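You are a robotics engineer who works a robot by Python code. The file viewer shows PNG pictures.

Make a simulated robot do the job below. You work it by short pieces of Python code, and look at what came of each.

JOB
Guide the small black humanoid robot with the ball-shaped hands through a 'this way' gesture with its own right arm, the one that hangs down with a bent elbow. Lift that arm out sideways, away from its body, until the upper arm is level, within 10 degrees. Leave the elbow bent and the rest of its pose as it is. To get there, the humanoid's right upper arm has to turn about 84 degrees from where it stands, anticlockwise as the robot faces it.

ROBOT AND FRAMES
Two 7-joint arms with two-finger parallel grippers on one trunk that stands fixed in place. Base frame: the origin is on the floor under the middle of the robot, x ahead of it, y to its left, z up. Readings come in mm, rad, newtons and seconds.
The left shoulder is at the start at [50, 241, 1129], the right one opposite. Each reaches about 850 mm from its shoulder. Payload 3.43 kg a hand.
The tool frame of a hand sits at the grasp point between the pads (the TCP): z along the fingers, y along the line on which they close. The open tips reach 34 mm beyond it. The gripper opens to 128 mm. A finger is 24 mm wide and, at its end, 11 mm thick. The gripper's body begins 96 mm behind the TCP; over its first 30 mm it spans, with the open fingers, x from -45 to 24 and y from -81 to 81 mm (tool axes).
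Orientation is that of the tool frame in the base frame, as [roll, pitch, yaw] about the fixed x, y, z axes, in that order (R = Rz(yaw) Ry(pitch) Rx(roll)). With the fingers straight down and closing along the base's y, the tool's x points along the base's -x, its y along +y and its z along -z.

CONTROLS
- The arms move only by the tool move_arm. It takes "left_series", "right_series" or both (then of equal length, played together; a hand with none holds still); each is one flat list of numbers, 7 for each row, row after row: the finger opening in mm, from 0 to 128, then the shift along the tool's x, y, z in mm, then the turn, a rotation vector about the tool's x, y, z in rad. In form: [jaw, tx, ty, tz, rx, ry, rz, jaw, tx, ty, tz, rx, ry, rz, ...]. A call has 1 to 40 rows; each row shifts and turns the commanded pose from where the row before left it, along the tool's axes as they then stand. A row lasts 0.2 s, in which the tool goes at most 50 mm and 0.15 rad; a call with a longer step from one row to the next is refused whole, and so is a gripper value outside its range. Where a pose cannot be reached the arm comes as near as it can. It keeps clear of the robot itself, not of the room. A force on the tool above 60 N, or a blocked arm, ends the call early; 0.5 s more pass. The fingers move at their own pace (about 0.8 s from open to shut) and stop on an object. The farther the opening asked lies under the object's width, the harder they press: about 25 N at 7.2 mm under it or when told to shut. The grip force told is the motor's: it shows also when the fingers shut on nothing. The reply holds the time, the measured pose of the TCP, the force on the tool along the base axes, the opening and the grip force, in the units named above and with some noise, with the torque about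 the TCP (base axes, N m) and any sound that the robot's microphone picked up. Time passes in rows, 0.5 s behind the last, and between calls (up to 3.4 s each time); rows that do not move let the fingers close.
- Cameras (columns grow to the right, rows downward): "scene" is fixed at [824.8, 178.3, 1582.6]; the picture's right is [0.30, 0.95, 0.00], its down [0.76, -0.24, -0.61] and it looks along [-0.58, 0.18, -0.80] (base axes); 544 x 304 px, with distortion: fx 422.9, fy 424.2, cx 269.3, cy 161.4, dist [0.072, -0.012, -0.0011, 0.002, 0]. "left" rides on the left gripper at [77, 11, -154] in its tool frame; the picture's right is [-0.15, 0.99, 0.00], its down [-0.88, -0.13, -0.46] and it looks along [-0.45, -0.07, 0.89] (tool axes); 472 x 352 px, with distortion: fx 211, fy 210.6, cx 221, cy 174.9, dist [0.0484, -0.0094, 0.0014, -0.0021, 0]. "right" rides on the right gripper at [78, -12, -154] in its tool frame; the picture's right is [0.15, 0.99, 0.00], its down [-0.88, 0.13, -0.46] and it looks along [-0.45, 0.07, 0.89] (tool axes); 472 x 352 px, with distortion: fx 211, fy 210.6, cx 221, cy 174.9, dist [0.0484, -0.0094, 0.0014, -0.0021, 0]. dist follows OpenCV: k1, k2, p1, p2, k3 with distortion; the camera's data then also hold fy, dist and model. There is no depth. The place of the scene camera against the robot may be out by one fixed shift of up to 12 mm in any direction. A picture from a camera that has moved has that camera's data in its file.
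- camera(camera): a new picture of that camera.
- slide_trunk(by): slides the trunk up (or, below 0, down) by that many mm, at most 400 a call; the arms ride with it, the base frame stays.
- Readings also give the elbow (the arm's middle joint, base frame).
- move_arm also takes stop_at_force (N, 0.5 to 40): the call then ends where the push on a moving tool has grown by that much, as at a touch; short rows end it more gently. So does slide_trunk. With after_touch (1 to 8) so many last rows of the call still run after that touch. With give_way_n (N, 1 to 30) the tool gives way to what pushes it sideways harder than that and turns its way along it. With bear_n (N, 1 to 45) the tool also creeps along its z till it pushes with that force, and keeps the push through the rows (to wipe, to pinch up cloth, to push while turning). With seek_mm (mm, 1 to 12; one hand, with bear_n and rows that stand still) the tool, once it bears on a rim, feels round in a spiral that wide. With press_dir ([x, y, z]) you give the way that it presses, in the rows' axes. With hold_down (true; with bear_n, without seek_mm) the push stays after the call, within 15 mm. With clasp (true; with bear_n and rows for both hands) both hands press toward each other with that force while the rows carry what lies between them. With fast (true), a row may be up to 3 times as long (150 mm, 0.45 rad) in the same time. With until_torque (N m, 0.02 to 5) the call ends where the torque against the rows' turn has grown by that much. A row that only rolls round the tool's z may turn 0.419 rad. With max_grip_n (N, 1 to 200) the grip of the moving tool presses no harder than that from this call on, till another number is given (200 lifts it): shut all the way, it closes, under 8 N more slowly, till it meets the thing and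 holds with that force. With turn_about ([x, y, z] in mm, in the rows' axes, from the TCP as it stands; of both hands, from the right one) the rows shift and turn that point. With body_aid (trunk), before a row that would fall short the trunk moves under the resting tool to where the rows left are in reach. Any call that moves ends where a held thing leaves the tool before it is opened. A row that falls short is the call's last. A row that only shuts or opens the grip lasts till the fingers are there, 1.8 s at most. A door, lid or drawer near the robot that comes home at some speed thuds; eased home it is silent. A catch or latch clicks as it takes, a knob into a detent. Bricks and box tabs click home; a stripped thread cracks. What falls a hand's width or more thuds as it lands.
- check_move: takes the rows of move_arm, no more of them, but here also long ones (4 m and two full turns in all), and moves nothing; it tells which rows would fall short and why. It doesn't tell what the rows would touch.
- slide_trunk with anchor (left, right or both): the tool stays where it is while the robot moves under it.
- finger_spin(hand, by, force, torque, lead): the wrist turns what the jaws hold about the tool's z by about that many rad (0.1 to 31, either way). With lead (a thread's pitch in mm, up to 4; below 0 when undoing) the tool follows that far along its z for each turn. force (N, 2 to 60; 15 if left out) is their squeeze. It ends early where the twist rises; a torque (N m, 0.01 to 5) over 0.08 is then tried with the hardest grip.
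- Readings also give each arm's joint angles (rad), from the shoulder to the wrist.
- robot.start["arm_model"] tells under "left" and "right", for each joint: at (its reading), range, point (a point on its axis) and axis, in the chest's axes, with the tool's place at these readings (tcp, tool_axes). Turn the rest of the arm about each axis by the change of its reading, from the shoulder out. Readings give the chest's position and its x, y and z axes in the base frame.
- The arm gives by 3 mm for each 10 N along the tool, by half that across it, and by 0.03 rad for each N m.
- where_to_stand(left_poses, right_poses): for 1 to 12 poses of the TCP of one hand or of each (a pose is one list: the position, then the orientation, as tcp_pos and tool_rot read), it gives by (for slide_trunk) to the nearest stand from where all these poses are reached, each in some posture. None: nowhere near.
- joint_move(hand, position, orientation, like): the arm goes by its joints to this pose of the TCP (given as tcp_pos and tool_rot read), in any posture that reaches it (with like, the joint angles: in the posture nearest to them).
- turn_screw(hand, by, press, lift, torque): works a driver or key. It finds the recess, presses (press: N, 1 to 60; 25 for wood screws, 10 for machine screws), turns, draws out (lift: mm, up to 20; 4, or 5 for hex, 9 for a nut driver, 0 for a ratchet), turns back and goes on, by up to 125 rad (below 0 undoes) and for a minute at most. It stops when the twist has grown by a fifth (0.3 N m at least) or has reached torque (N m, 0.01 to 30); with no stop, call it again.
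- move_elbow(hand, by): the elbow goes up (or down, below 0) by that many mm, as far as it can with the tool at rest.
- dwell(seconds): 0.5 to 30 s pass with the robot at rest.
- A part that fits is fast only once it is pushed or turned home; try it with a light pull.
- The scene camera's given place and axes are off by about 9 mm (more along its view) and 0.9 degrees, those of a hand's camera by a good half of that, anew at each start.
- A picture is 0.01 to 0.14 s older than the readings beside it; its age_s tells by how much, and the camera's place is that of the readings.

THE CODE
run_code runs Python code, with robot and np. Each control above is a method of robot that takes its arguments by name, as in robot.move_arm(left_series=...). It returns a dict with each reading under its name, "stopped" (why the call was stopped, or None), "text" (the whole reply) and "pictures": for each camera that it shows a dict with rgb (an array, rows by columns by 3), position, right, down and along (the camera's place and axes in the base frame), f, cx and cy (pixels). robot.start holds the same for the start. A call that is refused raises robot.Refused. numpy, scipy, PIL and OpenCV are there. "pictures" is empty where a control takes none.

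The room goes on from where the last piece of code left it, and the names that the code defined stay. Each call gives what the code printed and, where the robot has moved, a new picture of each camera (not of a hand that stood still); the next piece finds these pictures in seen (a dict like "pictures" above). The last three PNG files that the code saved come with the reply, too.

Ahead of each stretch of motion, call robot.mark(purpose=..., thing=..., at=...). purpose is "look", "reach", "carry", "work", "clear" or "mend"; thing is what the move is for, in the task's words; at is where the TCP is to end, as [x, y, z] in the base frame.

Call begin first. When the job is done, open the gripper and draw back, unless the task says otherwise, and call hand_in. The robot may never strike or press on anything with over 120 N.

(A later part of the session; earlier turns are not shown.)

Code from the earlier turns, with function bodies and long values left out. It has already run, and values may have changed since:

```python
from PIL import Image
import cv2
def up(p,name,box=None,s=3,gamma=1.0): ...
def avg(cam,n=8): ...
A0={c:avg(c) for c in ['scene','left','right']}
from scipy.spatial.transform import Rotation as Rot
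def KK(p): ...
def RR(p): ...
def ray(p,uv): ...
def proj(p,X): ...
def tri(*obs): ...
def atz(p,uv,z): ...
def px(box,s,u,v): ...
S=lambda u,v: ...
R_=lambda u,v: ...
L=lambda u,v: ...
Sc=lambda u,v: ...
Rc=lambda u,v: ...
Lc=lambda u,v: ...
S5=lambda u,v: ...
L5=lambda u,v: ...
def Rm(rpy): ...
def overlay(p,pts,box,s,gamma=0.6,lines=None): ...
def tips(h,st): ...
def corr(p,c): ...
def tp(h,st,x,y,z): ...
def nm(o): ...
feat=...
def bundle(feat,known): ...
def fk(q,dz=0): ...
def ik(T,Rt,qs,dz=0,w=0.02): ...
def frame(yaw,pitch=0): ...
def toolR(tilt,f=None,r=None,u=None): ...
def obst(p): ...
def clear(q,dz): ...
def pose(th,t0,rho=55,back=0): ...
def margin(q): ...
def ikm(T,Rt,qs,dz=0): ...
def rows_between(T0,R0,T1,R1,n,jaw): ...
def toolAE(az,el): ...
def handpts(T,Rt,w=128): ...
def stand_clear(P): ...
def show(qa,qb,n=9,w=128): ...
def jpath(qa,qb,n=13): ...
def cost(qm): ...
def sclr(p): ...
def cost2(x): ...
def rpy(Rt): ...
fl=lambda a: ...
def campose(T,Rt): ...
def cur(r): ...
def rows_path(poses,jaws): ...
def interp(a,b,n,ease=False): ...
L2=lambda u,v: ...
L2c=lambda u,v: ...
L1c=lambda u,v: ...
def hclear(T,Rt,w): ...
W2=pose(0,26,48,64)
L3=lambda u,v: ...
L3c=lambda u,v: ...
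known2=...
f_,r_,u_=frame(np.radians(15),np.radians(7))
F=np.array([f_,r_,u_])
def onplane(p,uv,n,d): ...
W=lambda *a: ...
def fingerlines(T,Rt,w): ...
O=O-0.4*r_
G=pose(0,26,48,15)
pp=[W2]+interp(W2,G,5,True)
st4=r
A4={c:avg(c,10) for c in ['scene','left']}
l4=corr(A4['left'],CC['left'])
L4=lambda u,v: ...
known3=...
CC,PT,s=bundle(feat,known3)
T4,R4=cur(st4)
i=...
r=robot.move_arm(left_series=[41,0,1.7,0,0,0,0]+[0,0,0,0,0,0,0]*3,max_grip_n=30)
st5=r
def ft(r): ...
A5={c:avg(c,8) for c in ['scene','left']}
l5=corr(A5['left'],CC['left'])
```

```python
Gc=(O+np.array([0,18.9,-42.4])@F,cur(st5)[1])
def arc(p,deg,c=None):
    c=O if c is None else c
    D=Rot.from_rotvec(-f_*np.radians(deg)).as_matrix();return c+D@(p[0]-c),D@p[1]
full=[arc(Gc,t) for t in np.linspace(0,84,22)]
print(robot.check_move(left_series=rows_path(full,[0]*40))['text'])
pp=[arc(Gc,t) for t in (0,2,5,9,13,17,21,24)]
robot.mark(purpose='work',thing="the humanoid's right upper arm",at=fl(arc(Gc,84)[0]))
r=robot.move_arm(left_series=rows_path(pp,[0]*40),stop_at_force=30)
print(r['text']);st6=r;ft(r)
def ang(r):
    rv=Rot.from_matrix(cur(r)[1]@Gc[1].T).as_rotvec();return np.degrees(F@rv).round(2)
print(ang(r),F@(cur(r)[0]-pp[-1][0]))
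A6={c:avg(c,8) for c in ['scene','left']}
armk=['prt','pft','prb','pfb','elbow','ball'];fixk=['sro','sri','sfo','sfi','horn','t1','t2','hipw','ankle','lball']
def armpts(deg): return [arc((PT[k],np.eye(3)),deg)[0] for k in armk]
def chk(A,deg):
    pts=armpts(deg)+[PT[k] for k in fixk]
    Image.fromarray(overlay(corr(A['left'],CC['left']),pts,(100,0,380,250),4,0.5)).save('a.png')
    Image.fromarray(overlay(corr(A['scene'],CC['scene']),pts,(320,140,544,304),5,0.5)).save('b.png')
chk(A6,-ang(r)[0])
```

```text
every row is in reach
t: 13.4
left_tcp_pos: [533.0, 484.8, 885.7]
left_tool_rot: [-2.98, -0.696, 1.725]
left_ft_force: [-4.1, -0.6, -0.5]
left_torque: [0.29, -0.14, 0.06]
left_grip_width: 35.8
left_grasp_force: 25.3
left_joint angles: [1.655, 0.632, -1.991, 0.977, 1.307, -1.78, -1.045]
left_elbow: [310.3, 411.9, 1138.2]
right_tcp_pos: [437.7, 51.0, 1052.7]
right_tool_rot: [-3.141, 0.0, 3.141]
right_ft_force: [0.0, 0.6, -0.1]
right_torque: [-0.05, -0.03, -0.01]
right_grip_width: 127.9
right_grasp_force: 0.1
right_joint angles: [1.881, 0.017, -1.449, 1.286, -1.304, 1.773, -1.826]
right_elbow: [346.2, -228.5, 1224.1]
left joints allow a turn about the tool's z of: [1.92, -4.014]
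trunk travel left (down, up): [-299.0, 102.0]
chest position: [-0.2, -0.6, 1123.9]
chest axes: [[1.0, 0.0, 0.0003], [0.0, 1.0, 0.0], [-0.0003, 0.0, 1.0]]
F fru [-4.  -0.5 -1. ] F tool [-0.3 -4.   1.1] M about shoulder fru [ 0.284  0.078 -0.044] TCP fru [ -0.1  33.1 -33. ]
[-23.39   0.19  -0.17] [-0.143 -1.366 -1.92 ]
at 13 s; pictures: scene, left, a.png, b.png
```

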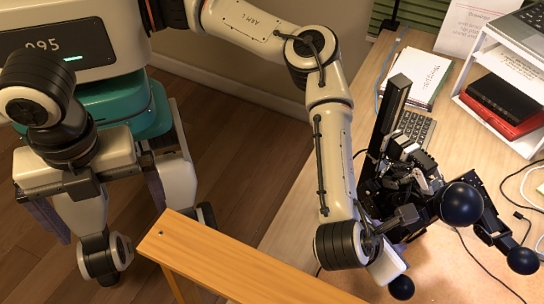

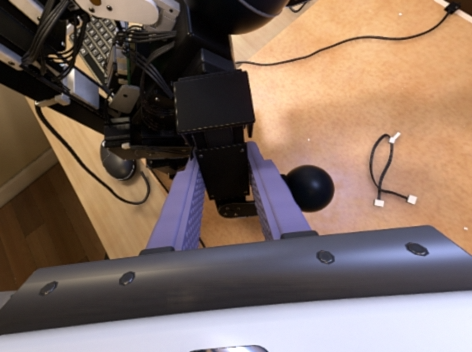

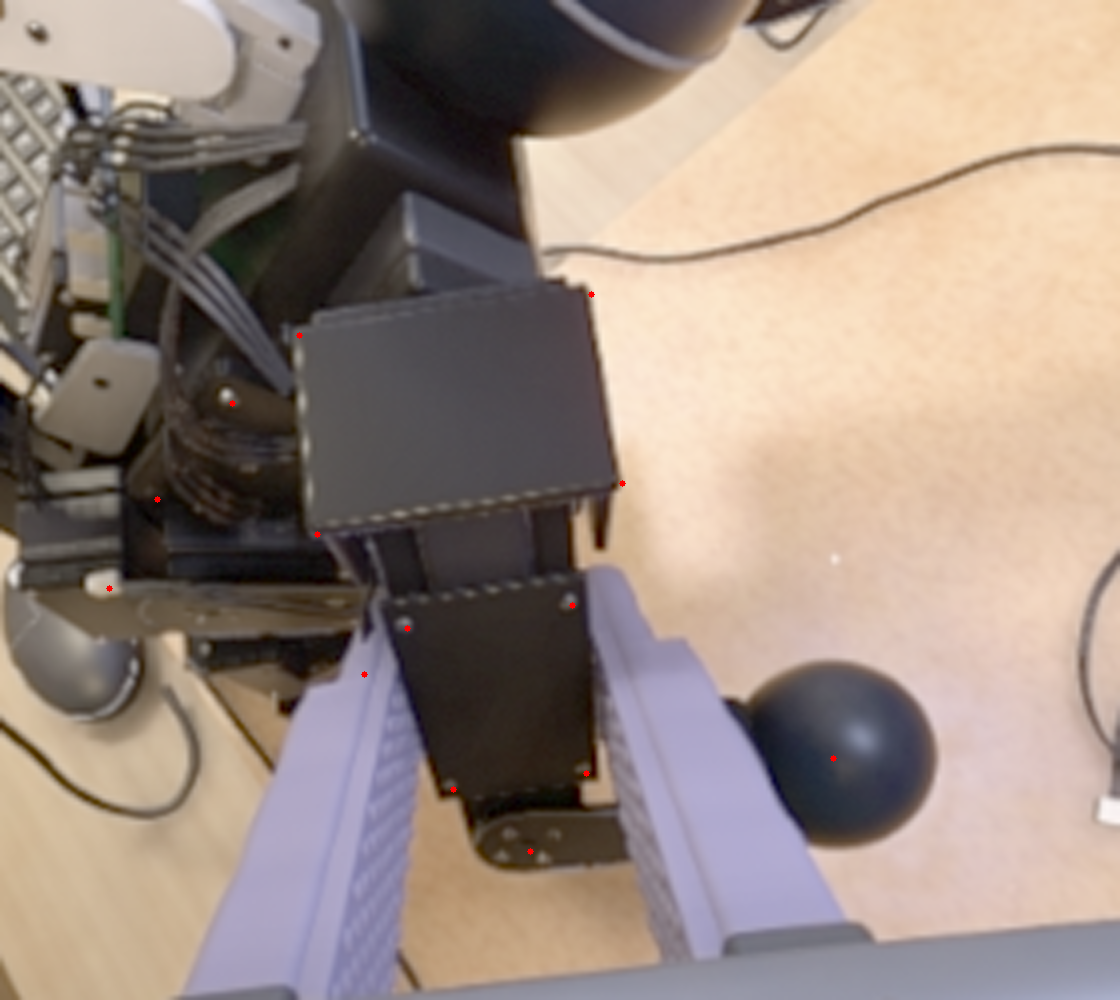

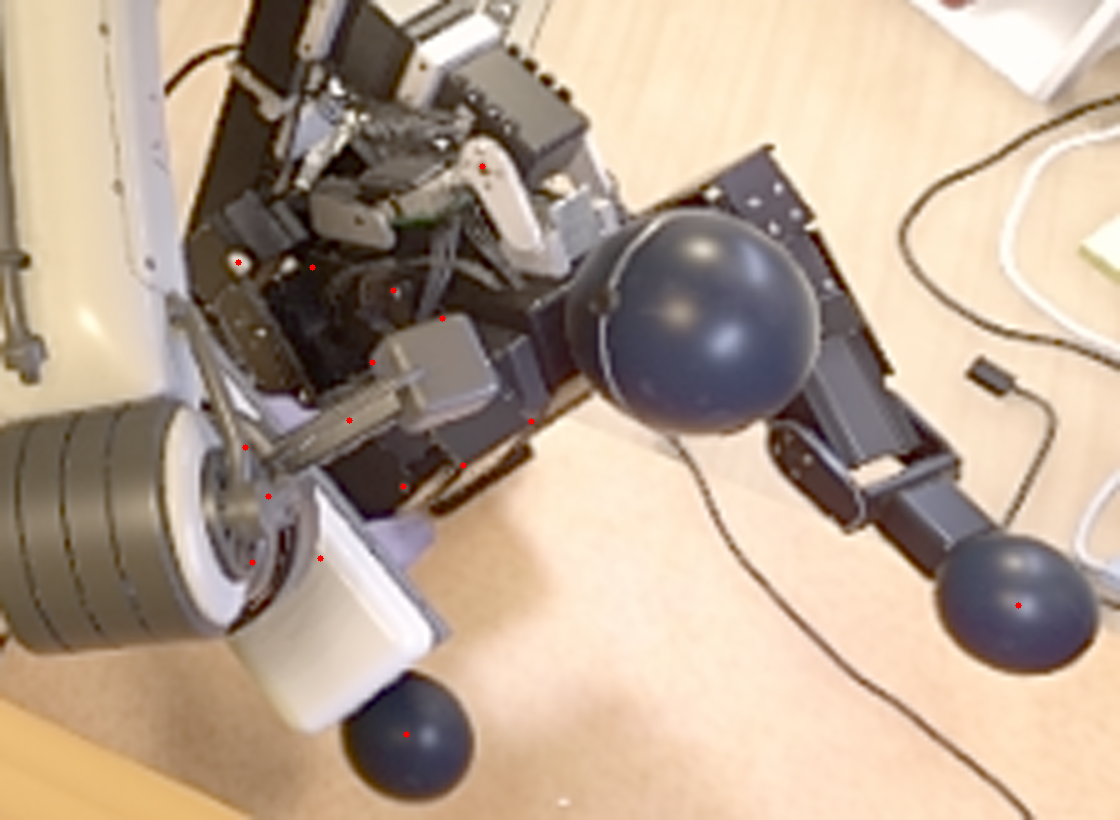

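```python
ths=[24,26,29.5]+list(np.arange(34,80,4.5))+[82.5,84.7]
pp=[arc(Gc,t) for t in ths]
pp=[(T-f_*0.6*min(1,(t-24)/15),Rt) for (T,Rt),t in zip(pp,ths)]
robot.mark(purpose='work',thing="the humanoid's right upper arm",at=fl(pp[-1][0]))
r=robot.move_arm(left_series=rows_path(pp,[0]*40),stop_at_force=25)
print(r['text']);st7=r;ft(r)
print(ang(r),F@(cur(r)[0]-pp[-1][0]))
A7={c:avg(c,8) for c in ['scene','left']}
chk(A7,-ang(r)[0])
```

```text
t: 16.8
left_tcp_pos: [541.5, 475.5, 930.5]
left_tool_rot: [-3.009, 0.358, 1.877]
left_ft_force: [-3.3, -0.9, -5.1]
left_torque: [0.03, 0.11, 0.11]
left_grip_width: 35.8
left_grasp_force: 25.4
left_joint angles: [1.613, 0.883, -1.55, 0.627, 1.909, -1.737, -1.506]
left_elbow: [262.1, 467.6, 1135.2]
right_tcp_pos: [437.9, 51.2, 1052.6]
right_tool_rot: [-3.141, 0.0, 3.141]
right_ft_force: [-0.4, -0.1, -0.7]
right_torque: [-0.01, -0.01, -0.01]
right_grip_width: 127.9
right_grasp_force: 0.1
right_joint angles: [1.881, 0.017, -1.449, 1.286, -1.304, 1.773, -1.826]
right_elbow: [346.2, -228.5, 1224.1]
left joints allow a turn about the tool's z of: [1.396, -4.538]
trunk travel left (down, up): [-299.0, 102.0]
chest position: [0.1, -0.4, 1124.3]
chest axes: [[1.0, 0.0, -0.0001], [0.0, 1.0, -0.0003], [0.0001, 0.0003, 1.0]]
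F fru [-2.8  0.  -5.5] F tool [ 1.9 -2.8  5.1] M about shoulder fru [ 0.287 -0.065 -0.007] TCP fru [ 0.2 44.3 12.2]
[-84.32   0.11   0.16] [ 0.757  0.364 -2.696]
at 17 s; pictures: scene, left, a.png, b.png
```

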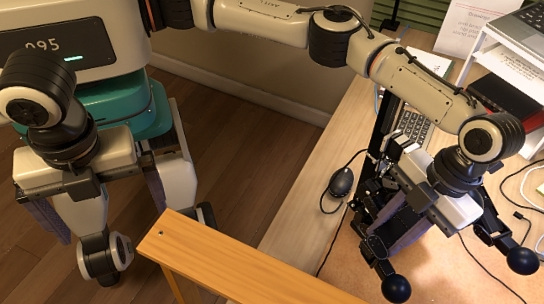

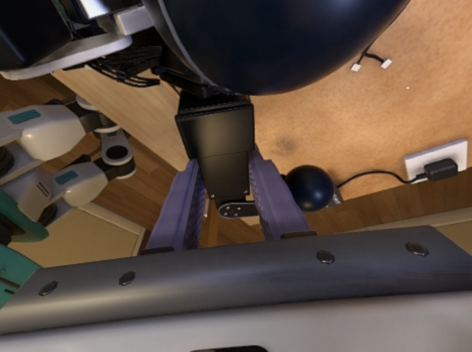

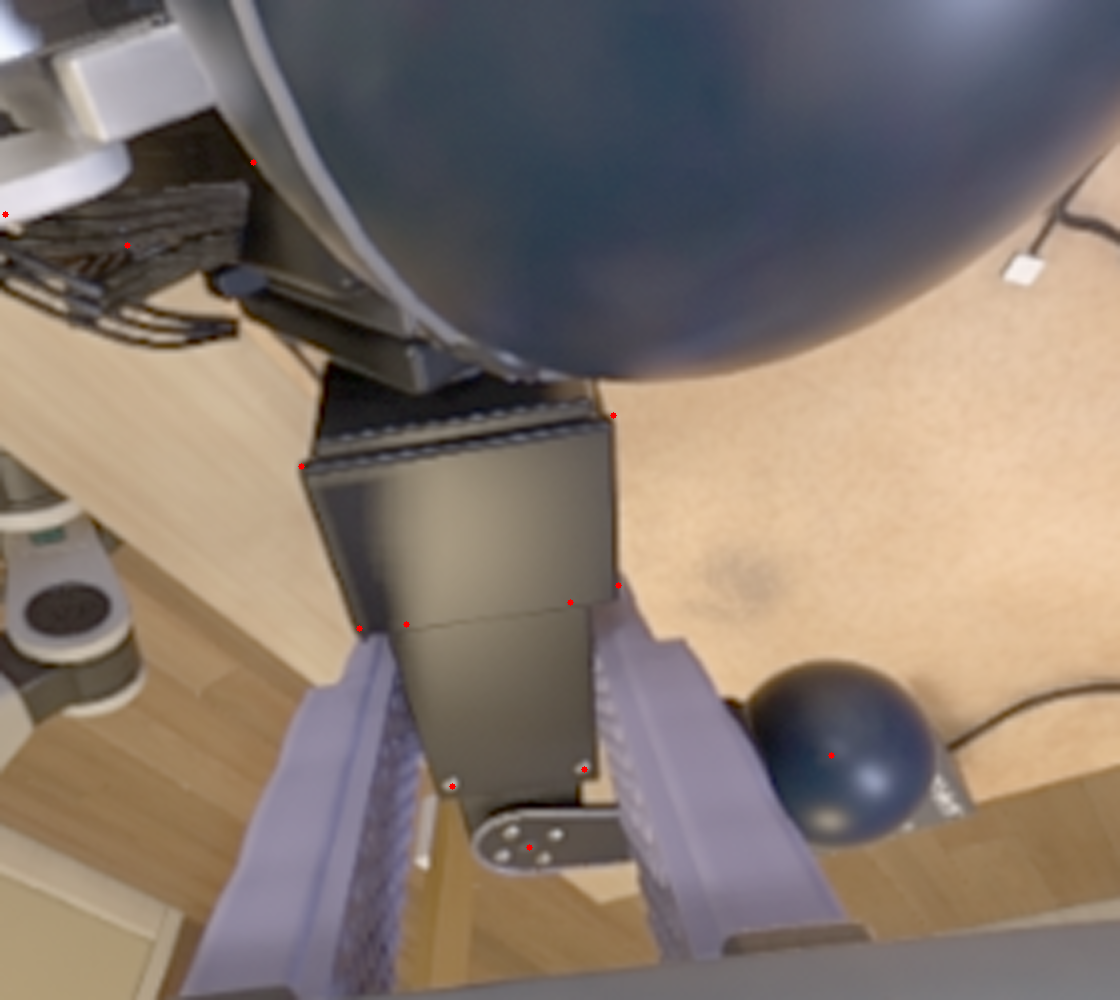

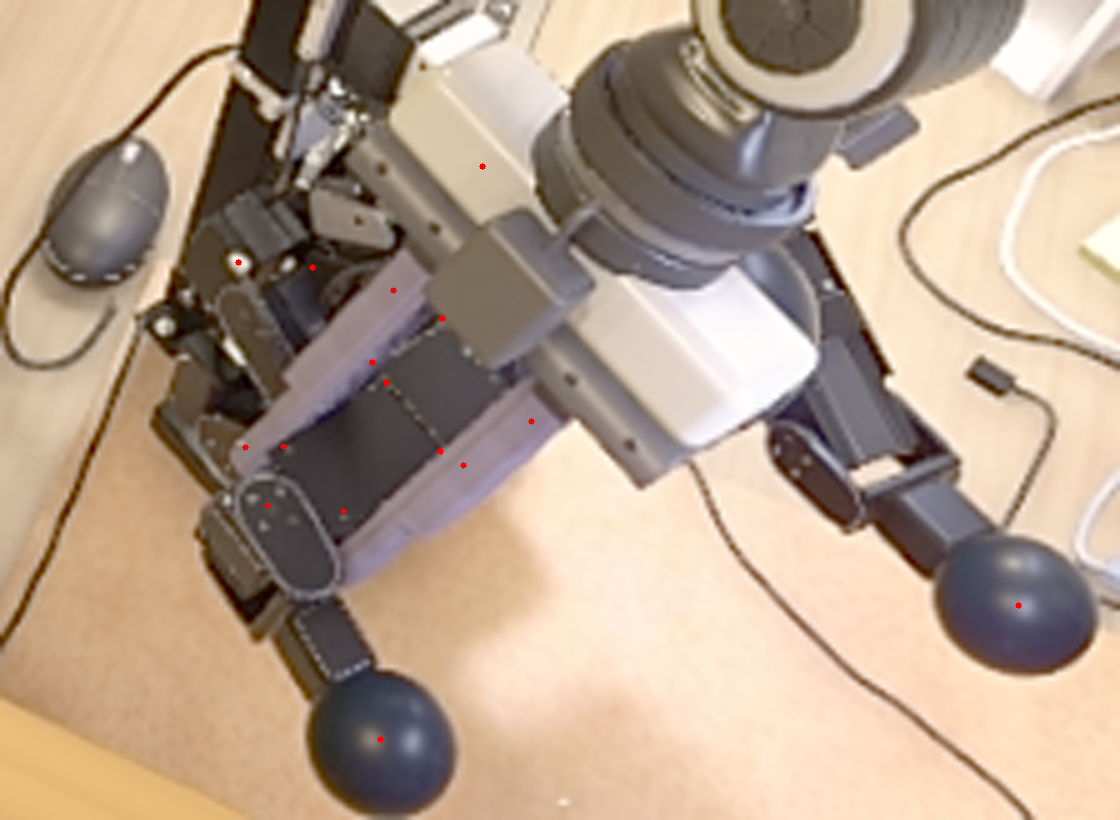

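```python
Pe=pp[-1];C=np.array(st7['chest position'])
Tend=np.array([505,425,1045.]);Rend=toolR(88,*frame(np.radians(15),0))
c1=Pe[0]+75*u_;out=[Pe]
rv=Rot.from_matrix(Pe[1].T@Rend).as_rotvec()
for i in range(1,10):
    s_=i/9;s_=0.5*s_+0.5*(3*s_*s_-2*s_**3)
    out.append(((1-s_)**2*Pe[0]+2*s_*(1-s_)*(c1+20*u_)+s_*s_*Tend,Pe[1]@Rot.from_rotvec(rv*s_**1.5).as_matrix()))
q=np.array(st7['left_joint angles'])
for p in out:
    q,e1,e2=ik(*p,q);P=fk(q)[2]
    fa=np.array([P[3]+(P[5]-P[3])*a for a in np.linspace(0,1,20)])
    print((F@(p[0]-O)).round(),'tip',(F@(p[0]+34*p[1][:,2]-O)).round(),q.round(2),'fore-stand',round(stand_clear(fa)),'hand-stand',round(stand_clear(handpts(*p,70))),clear(q,0).round())
rows=[62.,0,0,0,0,0,0]+rows_path(out,[62,64,68,74,82,90,96,100,100])
ck=robot.check_move(left_series=rows)['text'];print(ck)
if 'every row is in reach' in ck:
    robot.mark(purpose='clear',thing="the humanoid's right upper arm",at=fl(Tend))
    r=robot.move_arm(left_series=rows);st8=r;print(r['text'])
    A8={c:avg(c,8) for c in ['scene','left']};chk(A8,84.3)
```

```text
[-1. 44. 15.] tip [ -1.  56. -17.] [ 1.62  0.89 -1.55  0.62  1.91 -1.74 -1.51] fore-stand 53 hand-stand 75 [309. 186.]
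[-1. 44. 28.] tip [-1. 56. -4.] [ 1.65  0.87 -1.55  0.61  1.9  -1.77 -1.5 ] fore-stand 62 hand-stand 76 [308. 181.]
[-2. 45. 45.] tip [-2. 56. 13.] [ 1.69  0.87 -1.56  0.62  1.88 -1.79 -1.48] fore-stand 74 hand-stand 78 [304. 173.]
[-6. 47. 64.] tip [-5. 58. 31.] [ 1.73  0.88 -1.57  0.67  1.85 -1.81 -1.44] fore-stand 88 hand-stand 83 [297. 165.]
[-12.  51.  81.] tip [-11.  60.  48.] [ 1.78  0.89 -1.58  0.75  1.82 -1.82 -1.37] fore-stand 101 hand-stand 88 [287. 158.]
[-20.  57.  96.] tip [-19.  63.  62.] [ 1.82  0.91 -1.59  0.86  1.78 -1.83 -1.3 ] fore-stand 113 hand-stand 93 [274. 151.]
[-31.  64. 107.] tip [-28.  68.  73.] [ 1.86  0.94 -1.6   0.98  1.74 -1.85 -1.21] fore-stand 123 hand-stand 101 [259. 144.]
[-42.  71. 114.] tip [-39.  73.  80.] [ 1.89  0.95 -1.61  1.1   1.71 -1.86 -1.13] fore-stand 131 hand-stand 112 [244. 137.]
[-53.  78. 118.] tip [-49.  78.  84.] [ 1.92  0.97 -1.61  1.2   1.68 -1.87 -1.06] fore-stand 138 hand-stand 122 [230. 131.]
[-62.  84. 120.] tip [-58.  82.  86.] [ 1.93  0.97 -1.62  1.27  1.66 -1.89 -1.01] fore-stand 143 hand-stand 130 [219. 126.]
every row is in reach
t: 20.5
left_tcp_pos: [504.4, 426.7, 1043.8]
left_tool_rot: [3.134, -0.037, 1.835]
left_ft_force: [-0.3, -0.1, 0.8]
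left_torque: [-0.01, -0.02, 0.0]
left_grip_width: 99.8
left_grasp_force: 0.0
left_joint angles: [1.93, 0.981, -1.621, 1.286, 1.658, -1.876, -1.002]
left_elbow: [226.7, 488.2, 1194.3]
right_tcp_pos: [437.8, 51.1, 1052.6]
right_tool_rot: [-3.141, 0.0, 3.141]
right_ft_force: [0.3, -0.7, 0.0]
right_torque: [0.01, 0.03, -0.02]
right_grip_width: 127.9
right_grasp_force: 0.1
right_joint angles: [1.88, 0.017, -1.45, 1.288, -1.304, 1.772, -1.826]
right_elbow: [346.2, -228.5, 1224.1]
left joints allow a turn about the tool's z of: [1.92, -4.014]
trunk travel left (down, up): [-297.0, 104.0]
chest position: [-0.1, 0.3, 1125.7]
chest axes: [[1.0, 0.0, 0.0], [0.0, 1.0, -0.0001], [0.0, 0.0001, 1.0]]
at 20 s; pictures: scene, left, a.png, b.png
```

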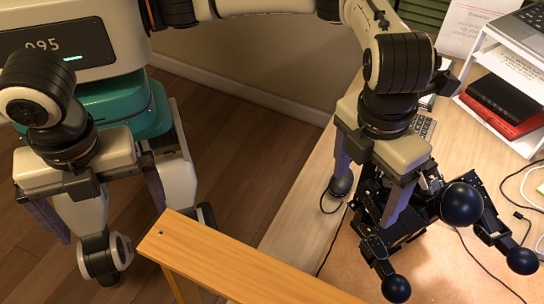

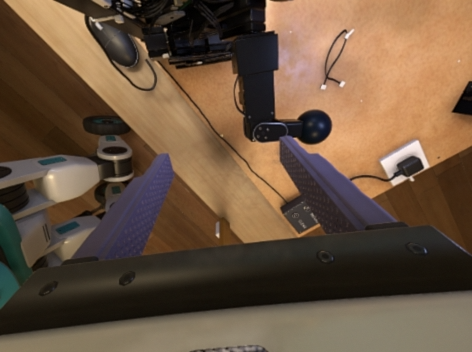

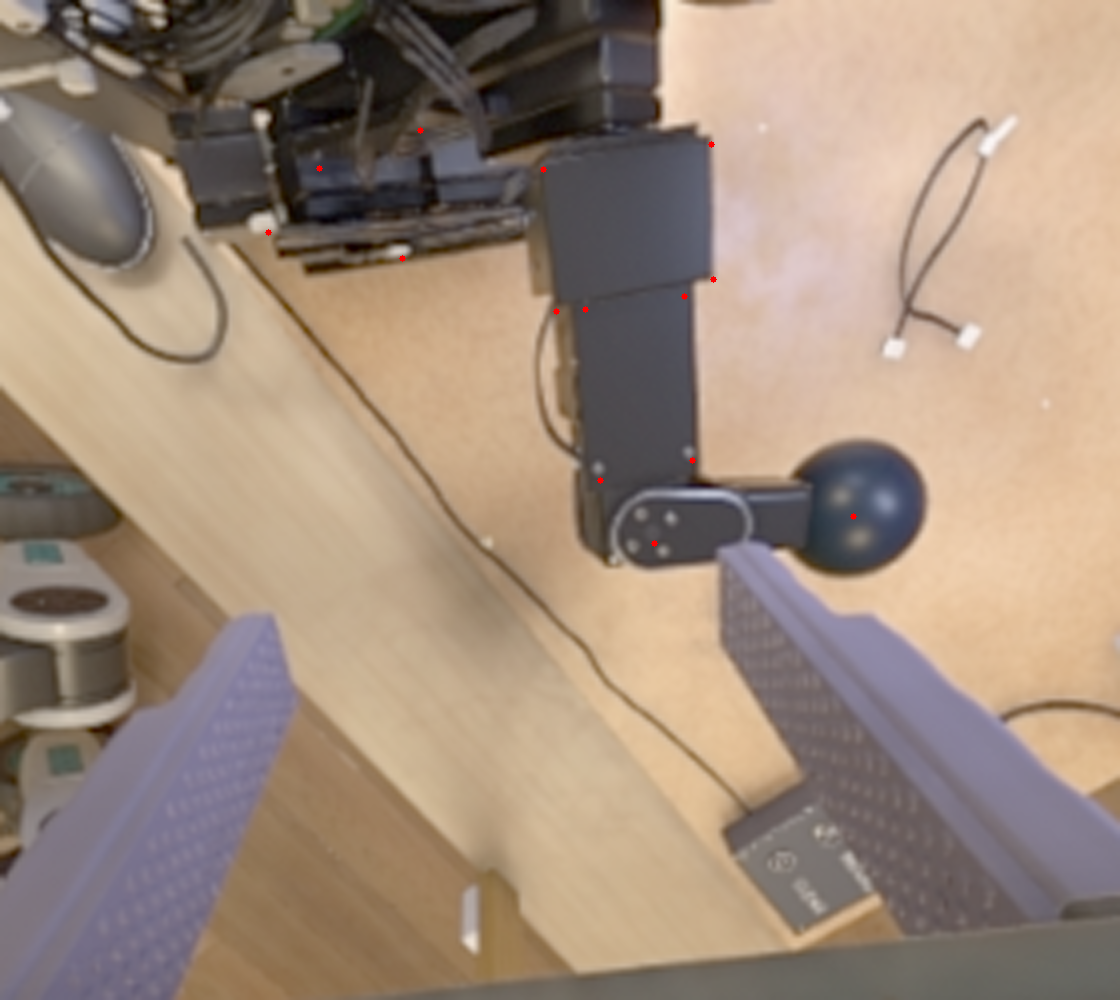

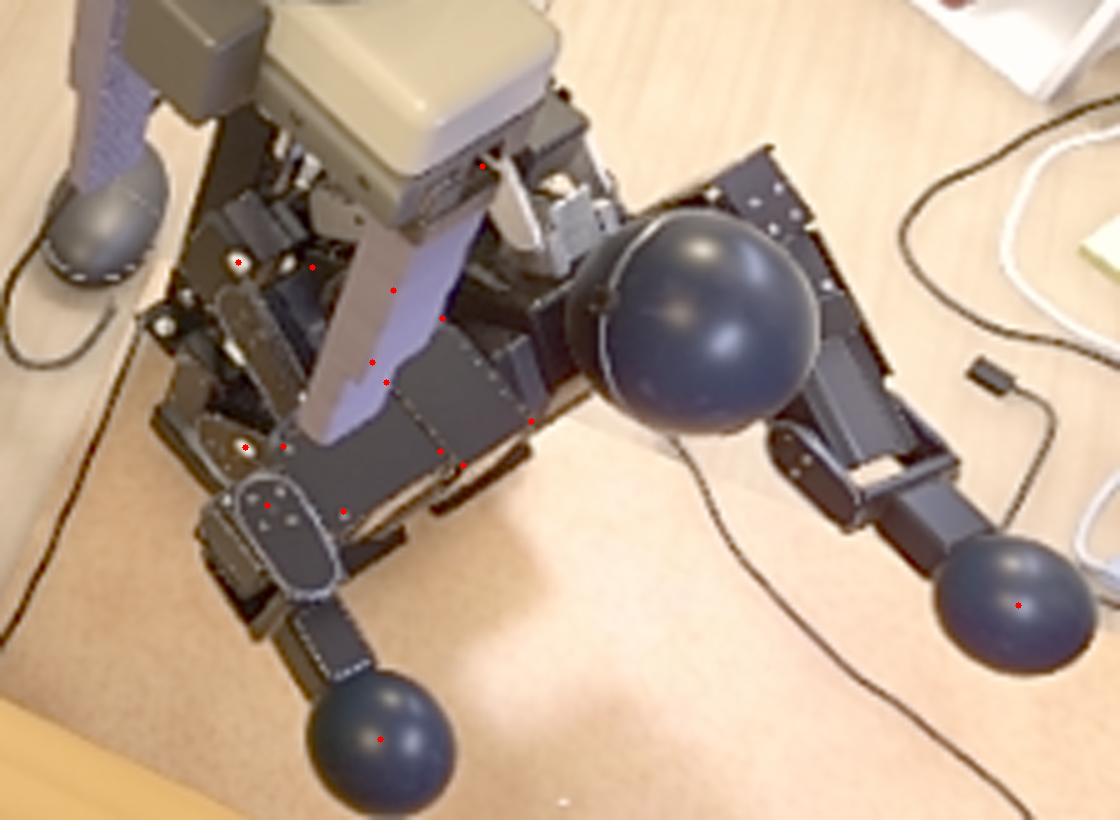

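```python
robot.dwell(seconds=5)
A9={c:avg(c,8) for c in ['scene','left','right']}
def shift(a,b,box):
    g=lambda p:cv2.cvtColor(p['rgb'][box[1]:box[3],box[0]:box[2]].astype(np.float32),cv2.COLOR_RGB2GRAY)
    return np.round(cv2.phaseCorrelate(g(a),g(b))[0],2)
print('arm shift: held->now',shift(A7['scene'],A9['scene'],(358,255,416,303)),'released->now',shift(A8['scene'],A9['scene'],(358,232,416,303)))
print('left arm, head, mouse vs start',[shift(A0['scene'],A9['scene'],b) for b in[(475,215,543,280),(440,185,490,230),(315,180,352,218)]])
s9=corr(A9['scene'],CC['scene']);l9=corr(A8['left'],CC['left'])
X,e=tri((s9,px((320,140),5,381,743)),(l9,px((100,0),4,858,507)));E,e2=tri((s9,px((320,140),5,272,510)),(l9,px((100,0),4,652,533)))
a_=lambda P:np.degrees(np.arctan2((F@(P-O))[1],-(F@(P-O))[2]))
print('ball',(F@(X-O)).round(1),e,'turn',a_(X)-a_(PT['ball']),'| elbow',(F@(E-O)).round(1),e2,'turn',a_(E)-a_(PT['elbow']))
print('start ball f',(F@(PT['ball']-O))[0],'elbow f',(F@(PT['elbow']-O))[0])
Image.fromarray(overlay(corr(A9['right'],CC['right']),armpts(84.3),(360,120,472,290),6,0.5)).save('a.png')
up(A9['scene'],'b.png',None,3,0.7)
```

```text
arm shift: held->now [-0.05 -0.02] released->now [-0. -0.]
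left arm, head, mouse vs start [array([-0.25,  0.16]), array([-0.  ,  0.46]), array([-0.02, -0.01])]
ball [77.9 93.2 -1.5] [1.2, 1.2] turn 82.61730082919122 | elbow [ 0.9 82.6 19.3] [0.3, 0.3] turn 81.8995936199197
start ball f 76.02158802044791 elbow f -0.16917095131458199
at 26 s; pictures: scene, a.png, b.png
```

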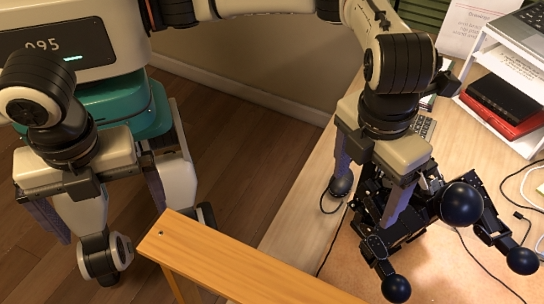

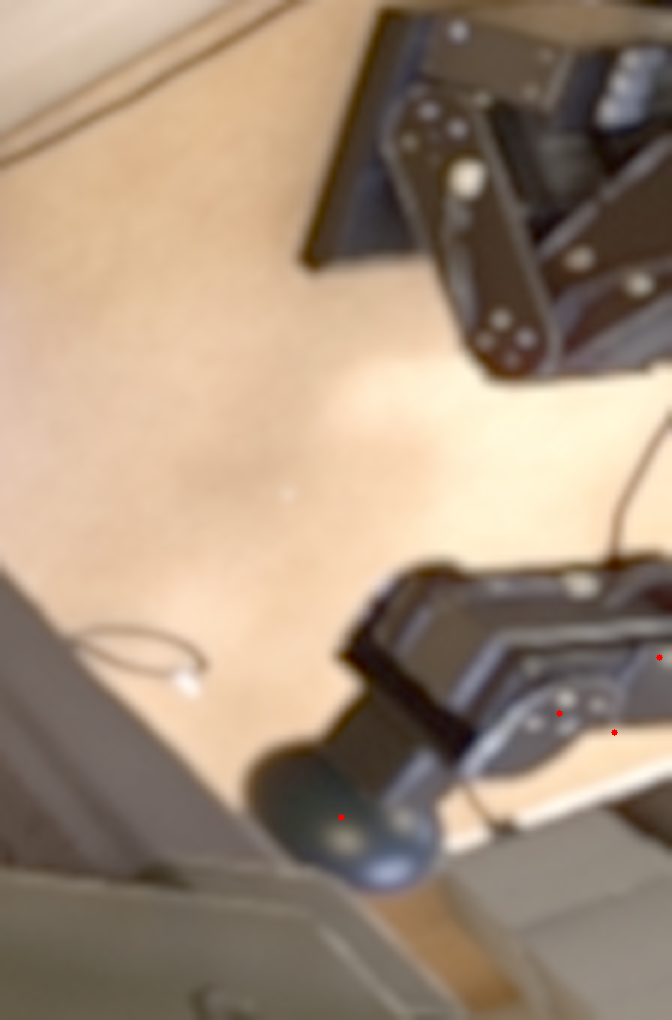

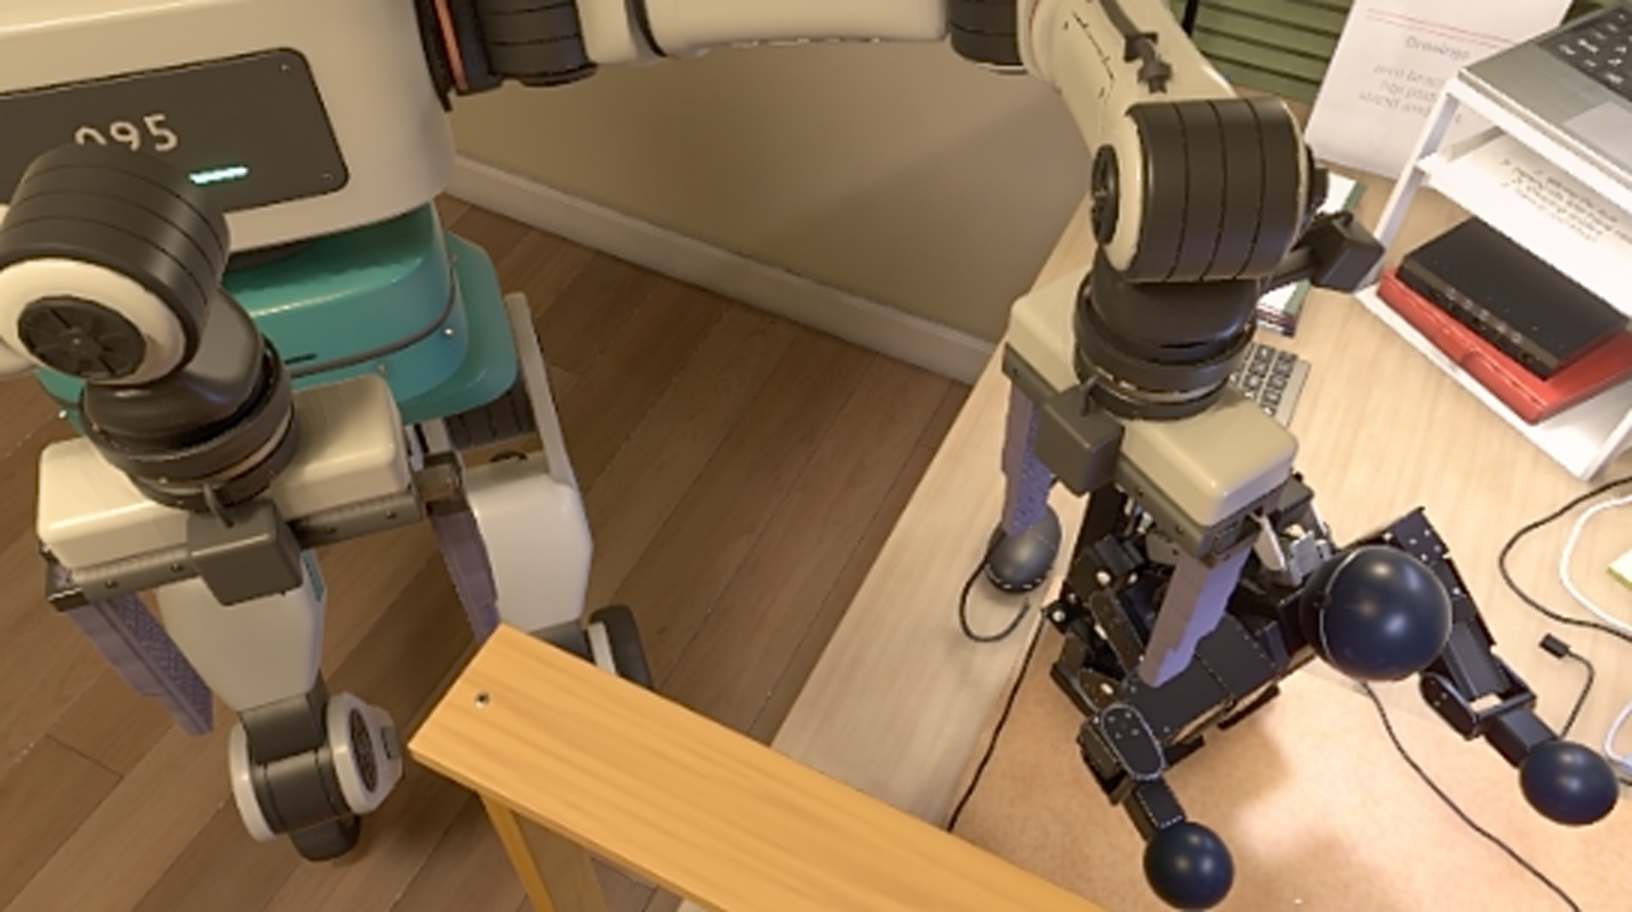

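Request:
hand_in()

```text
Handed in.
```

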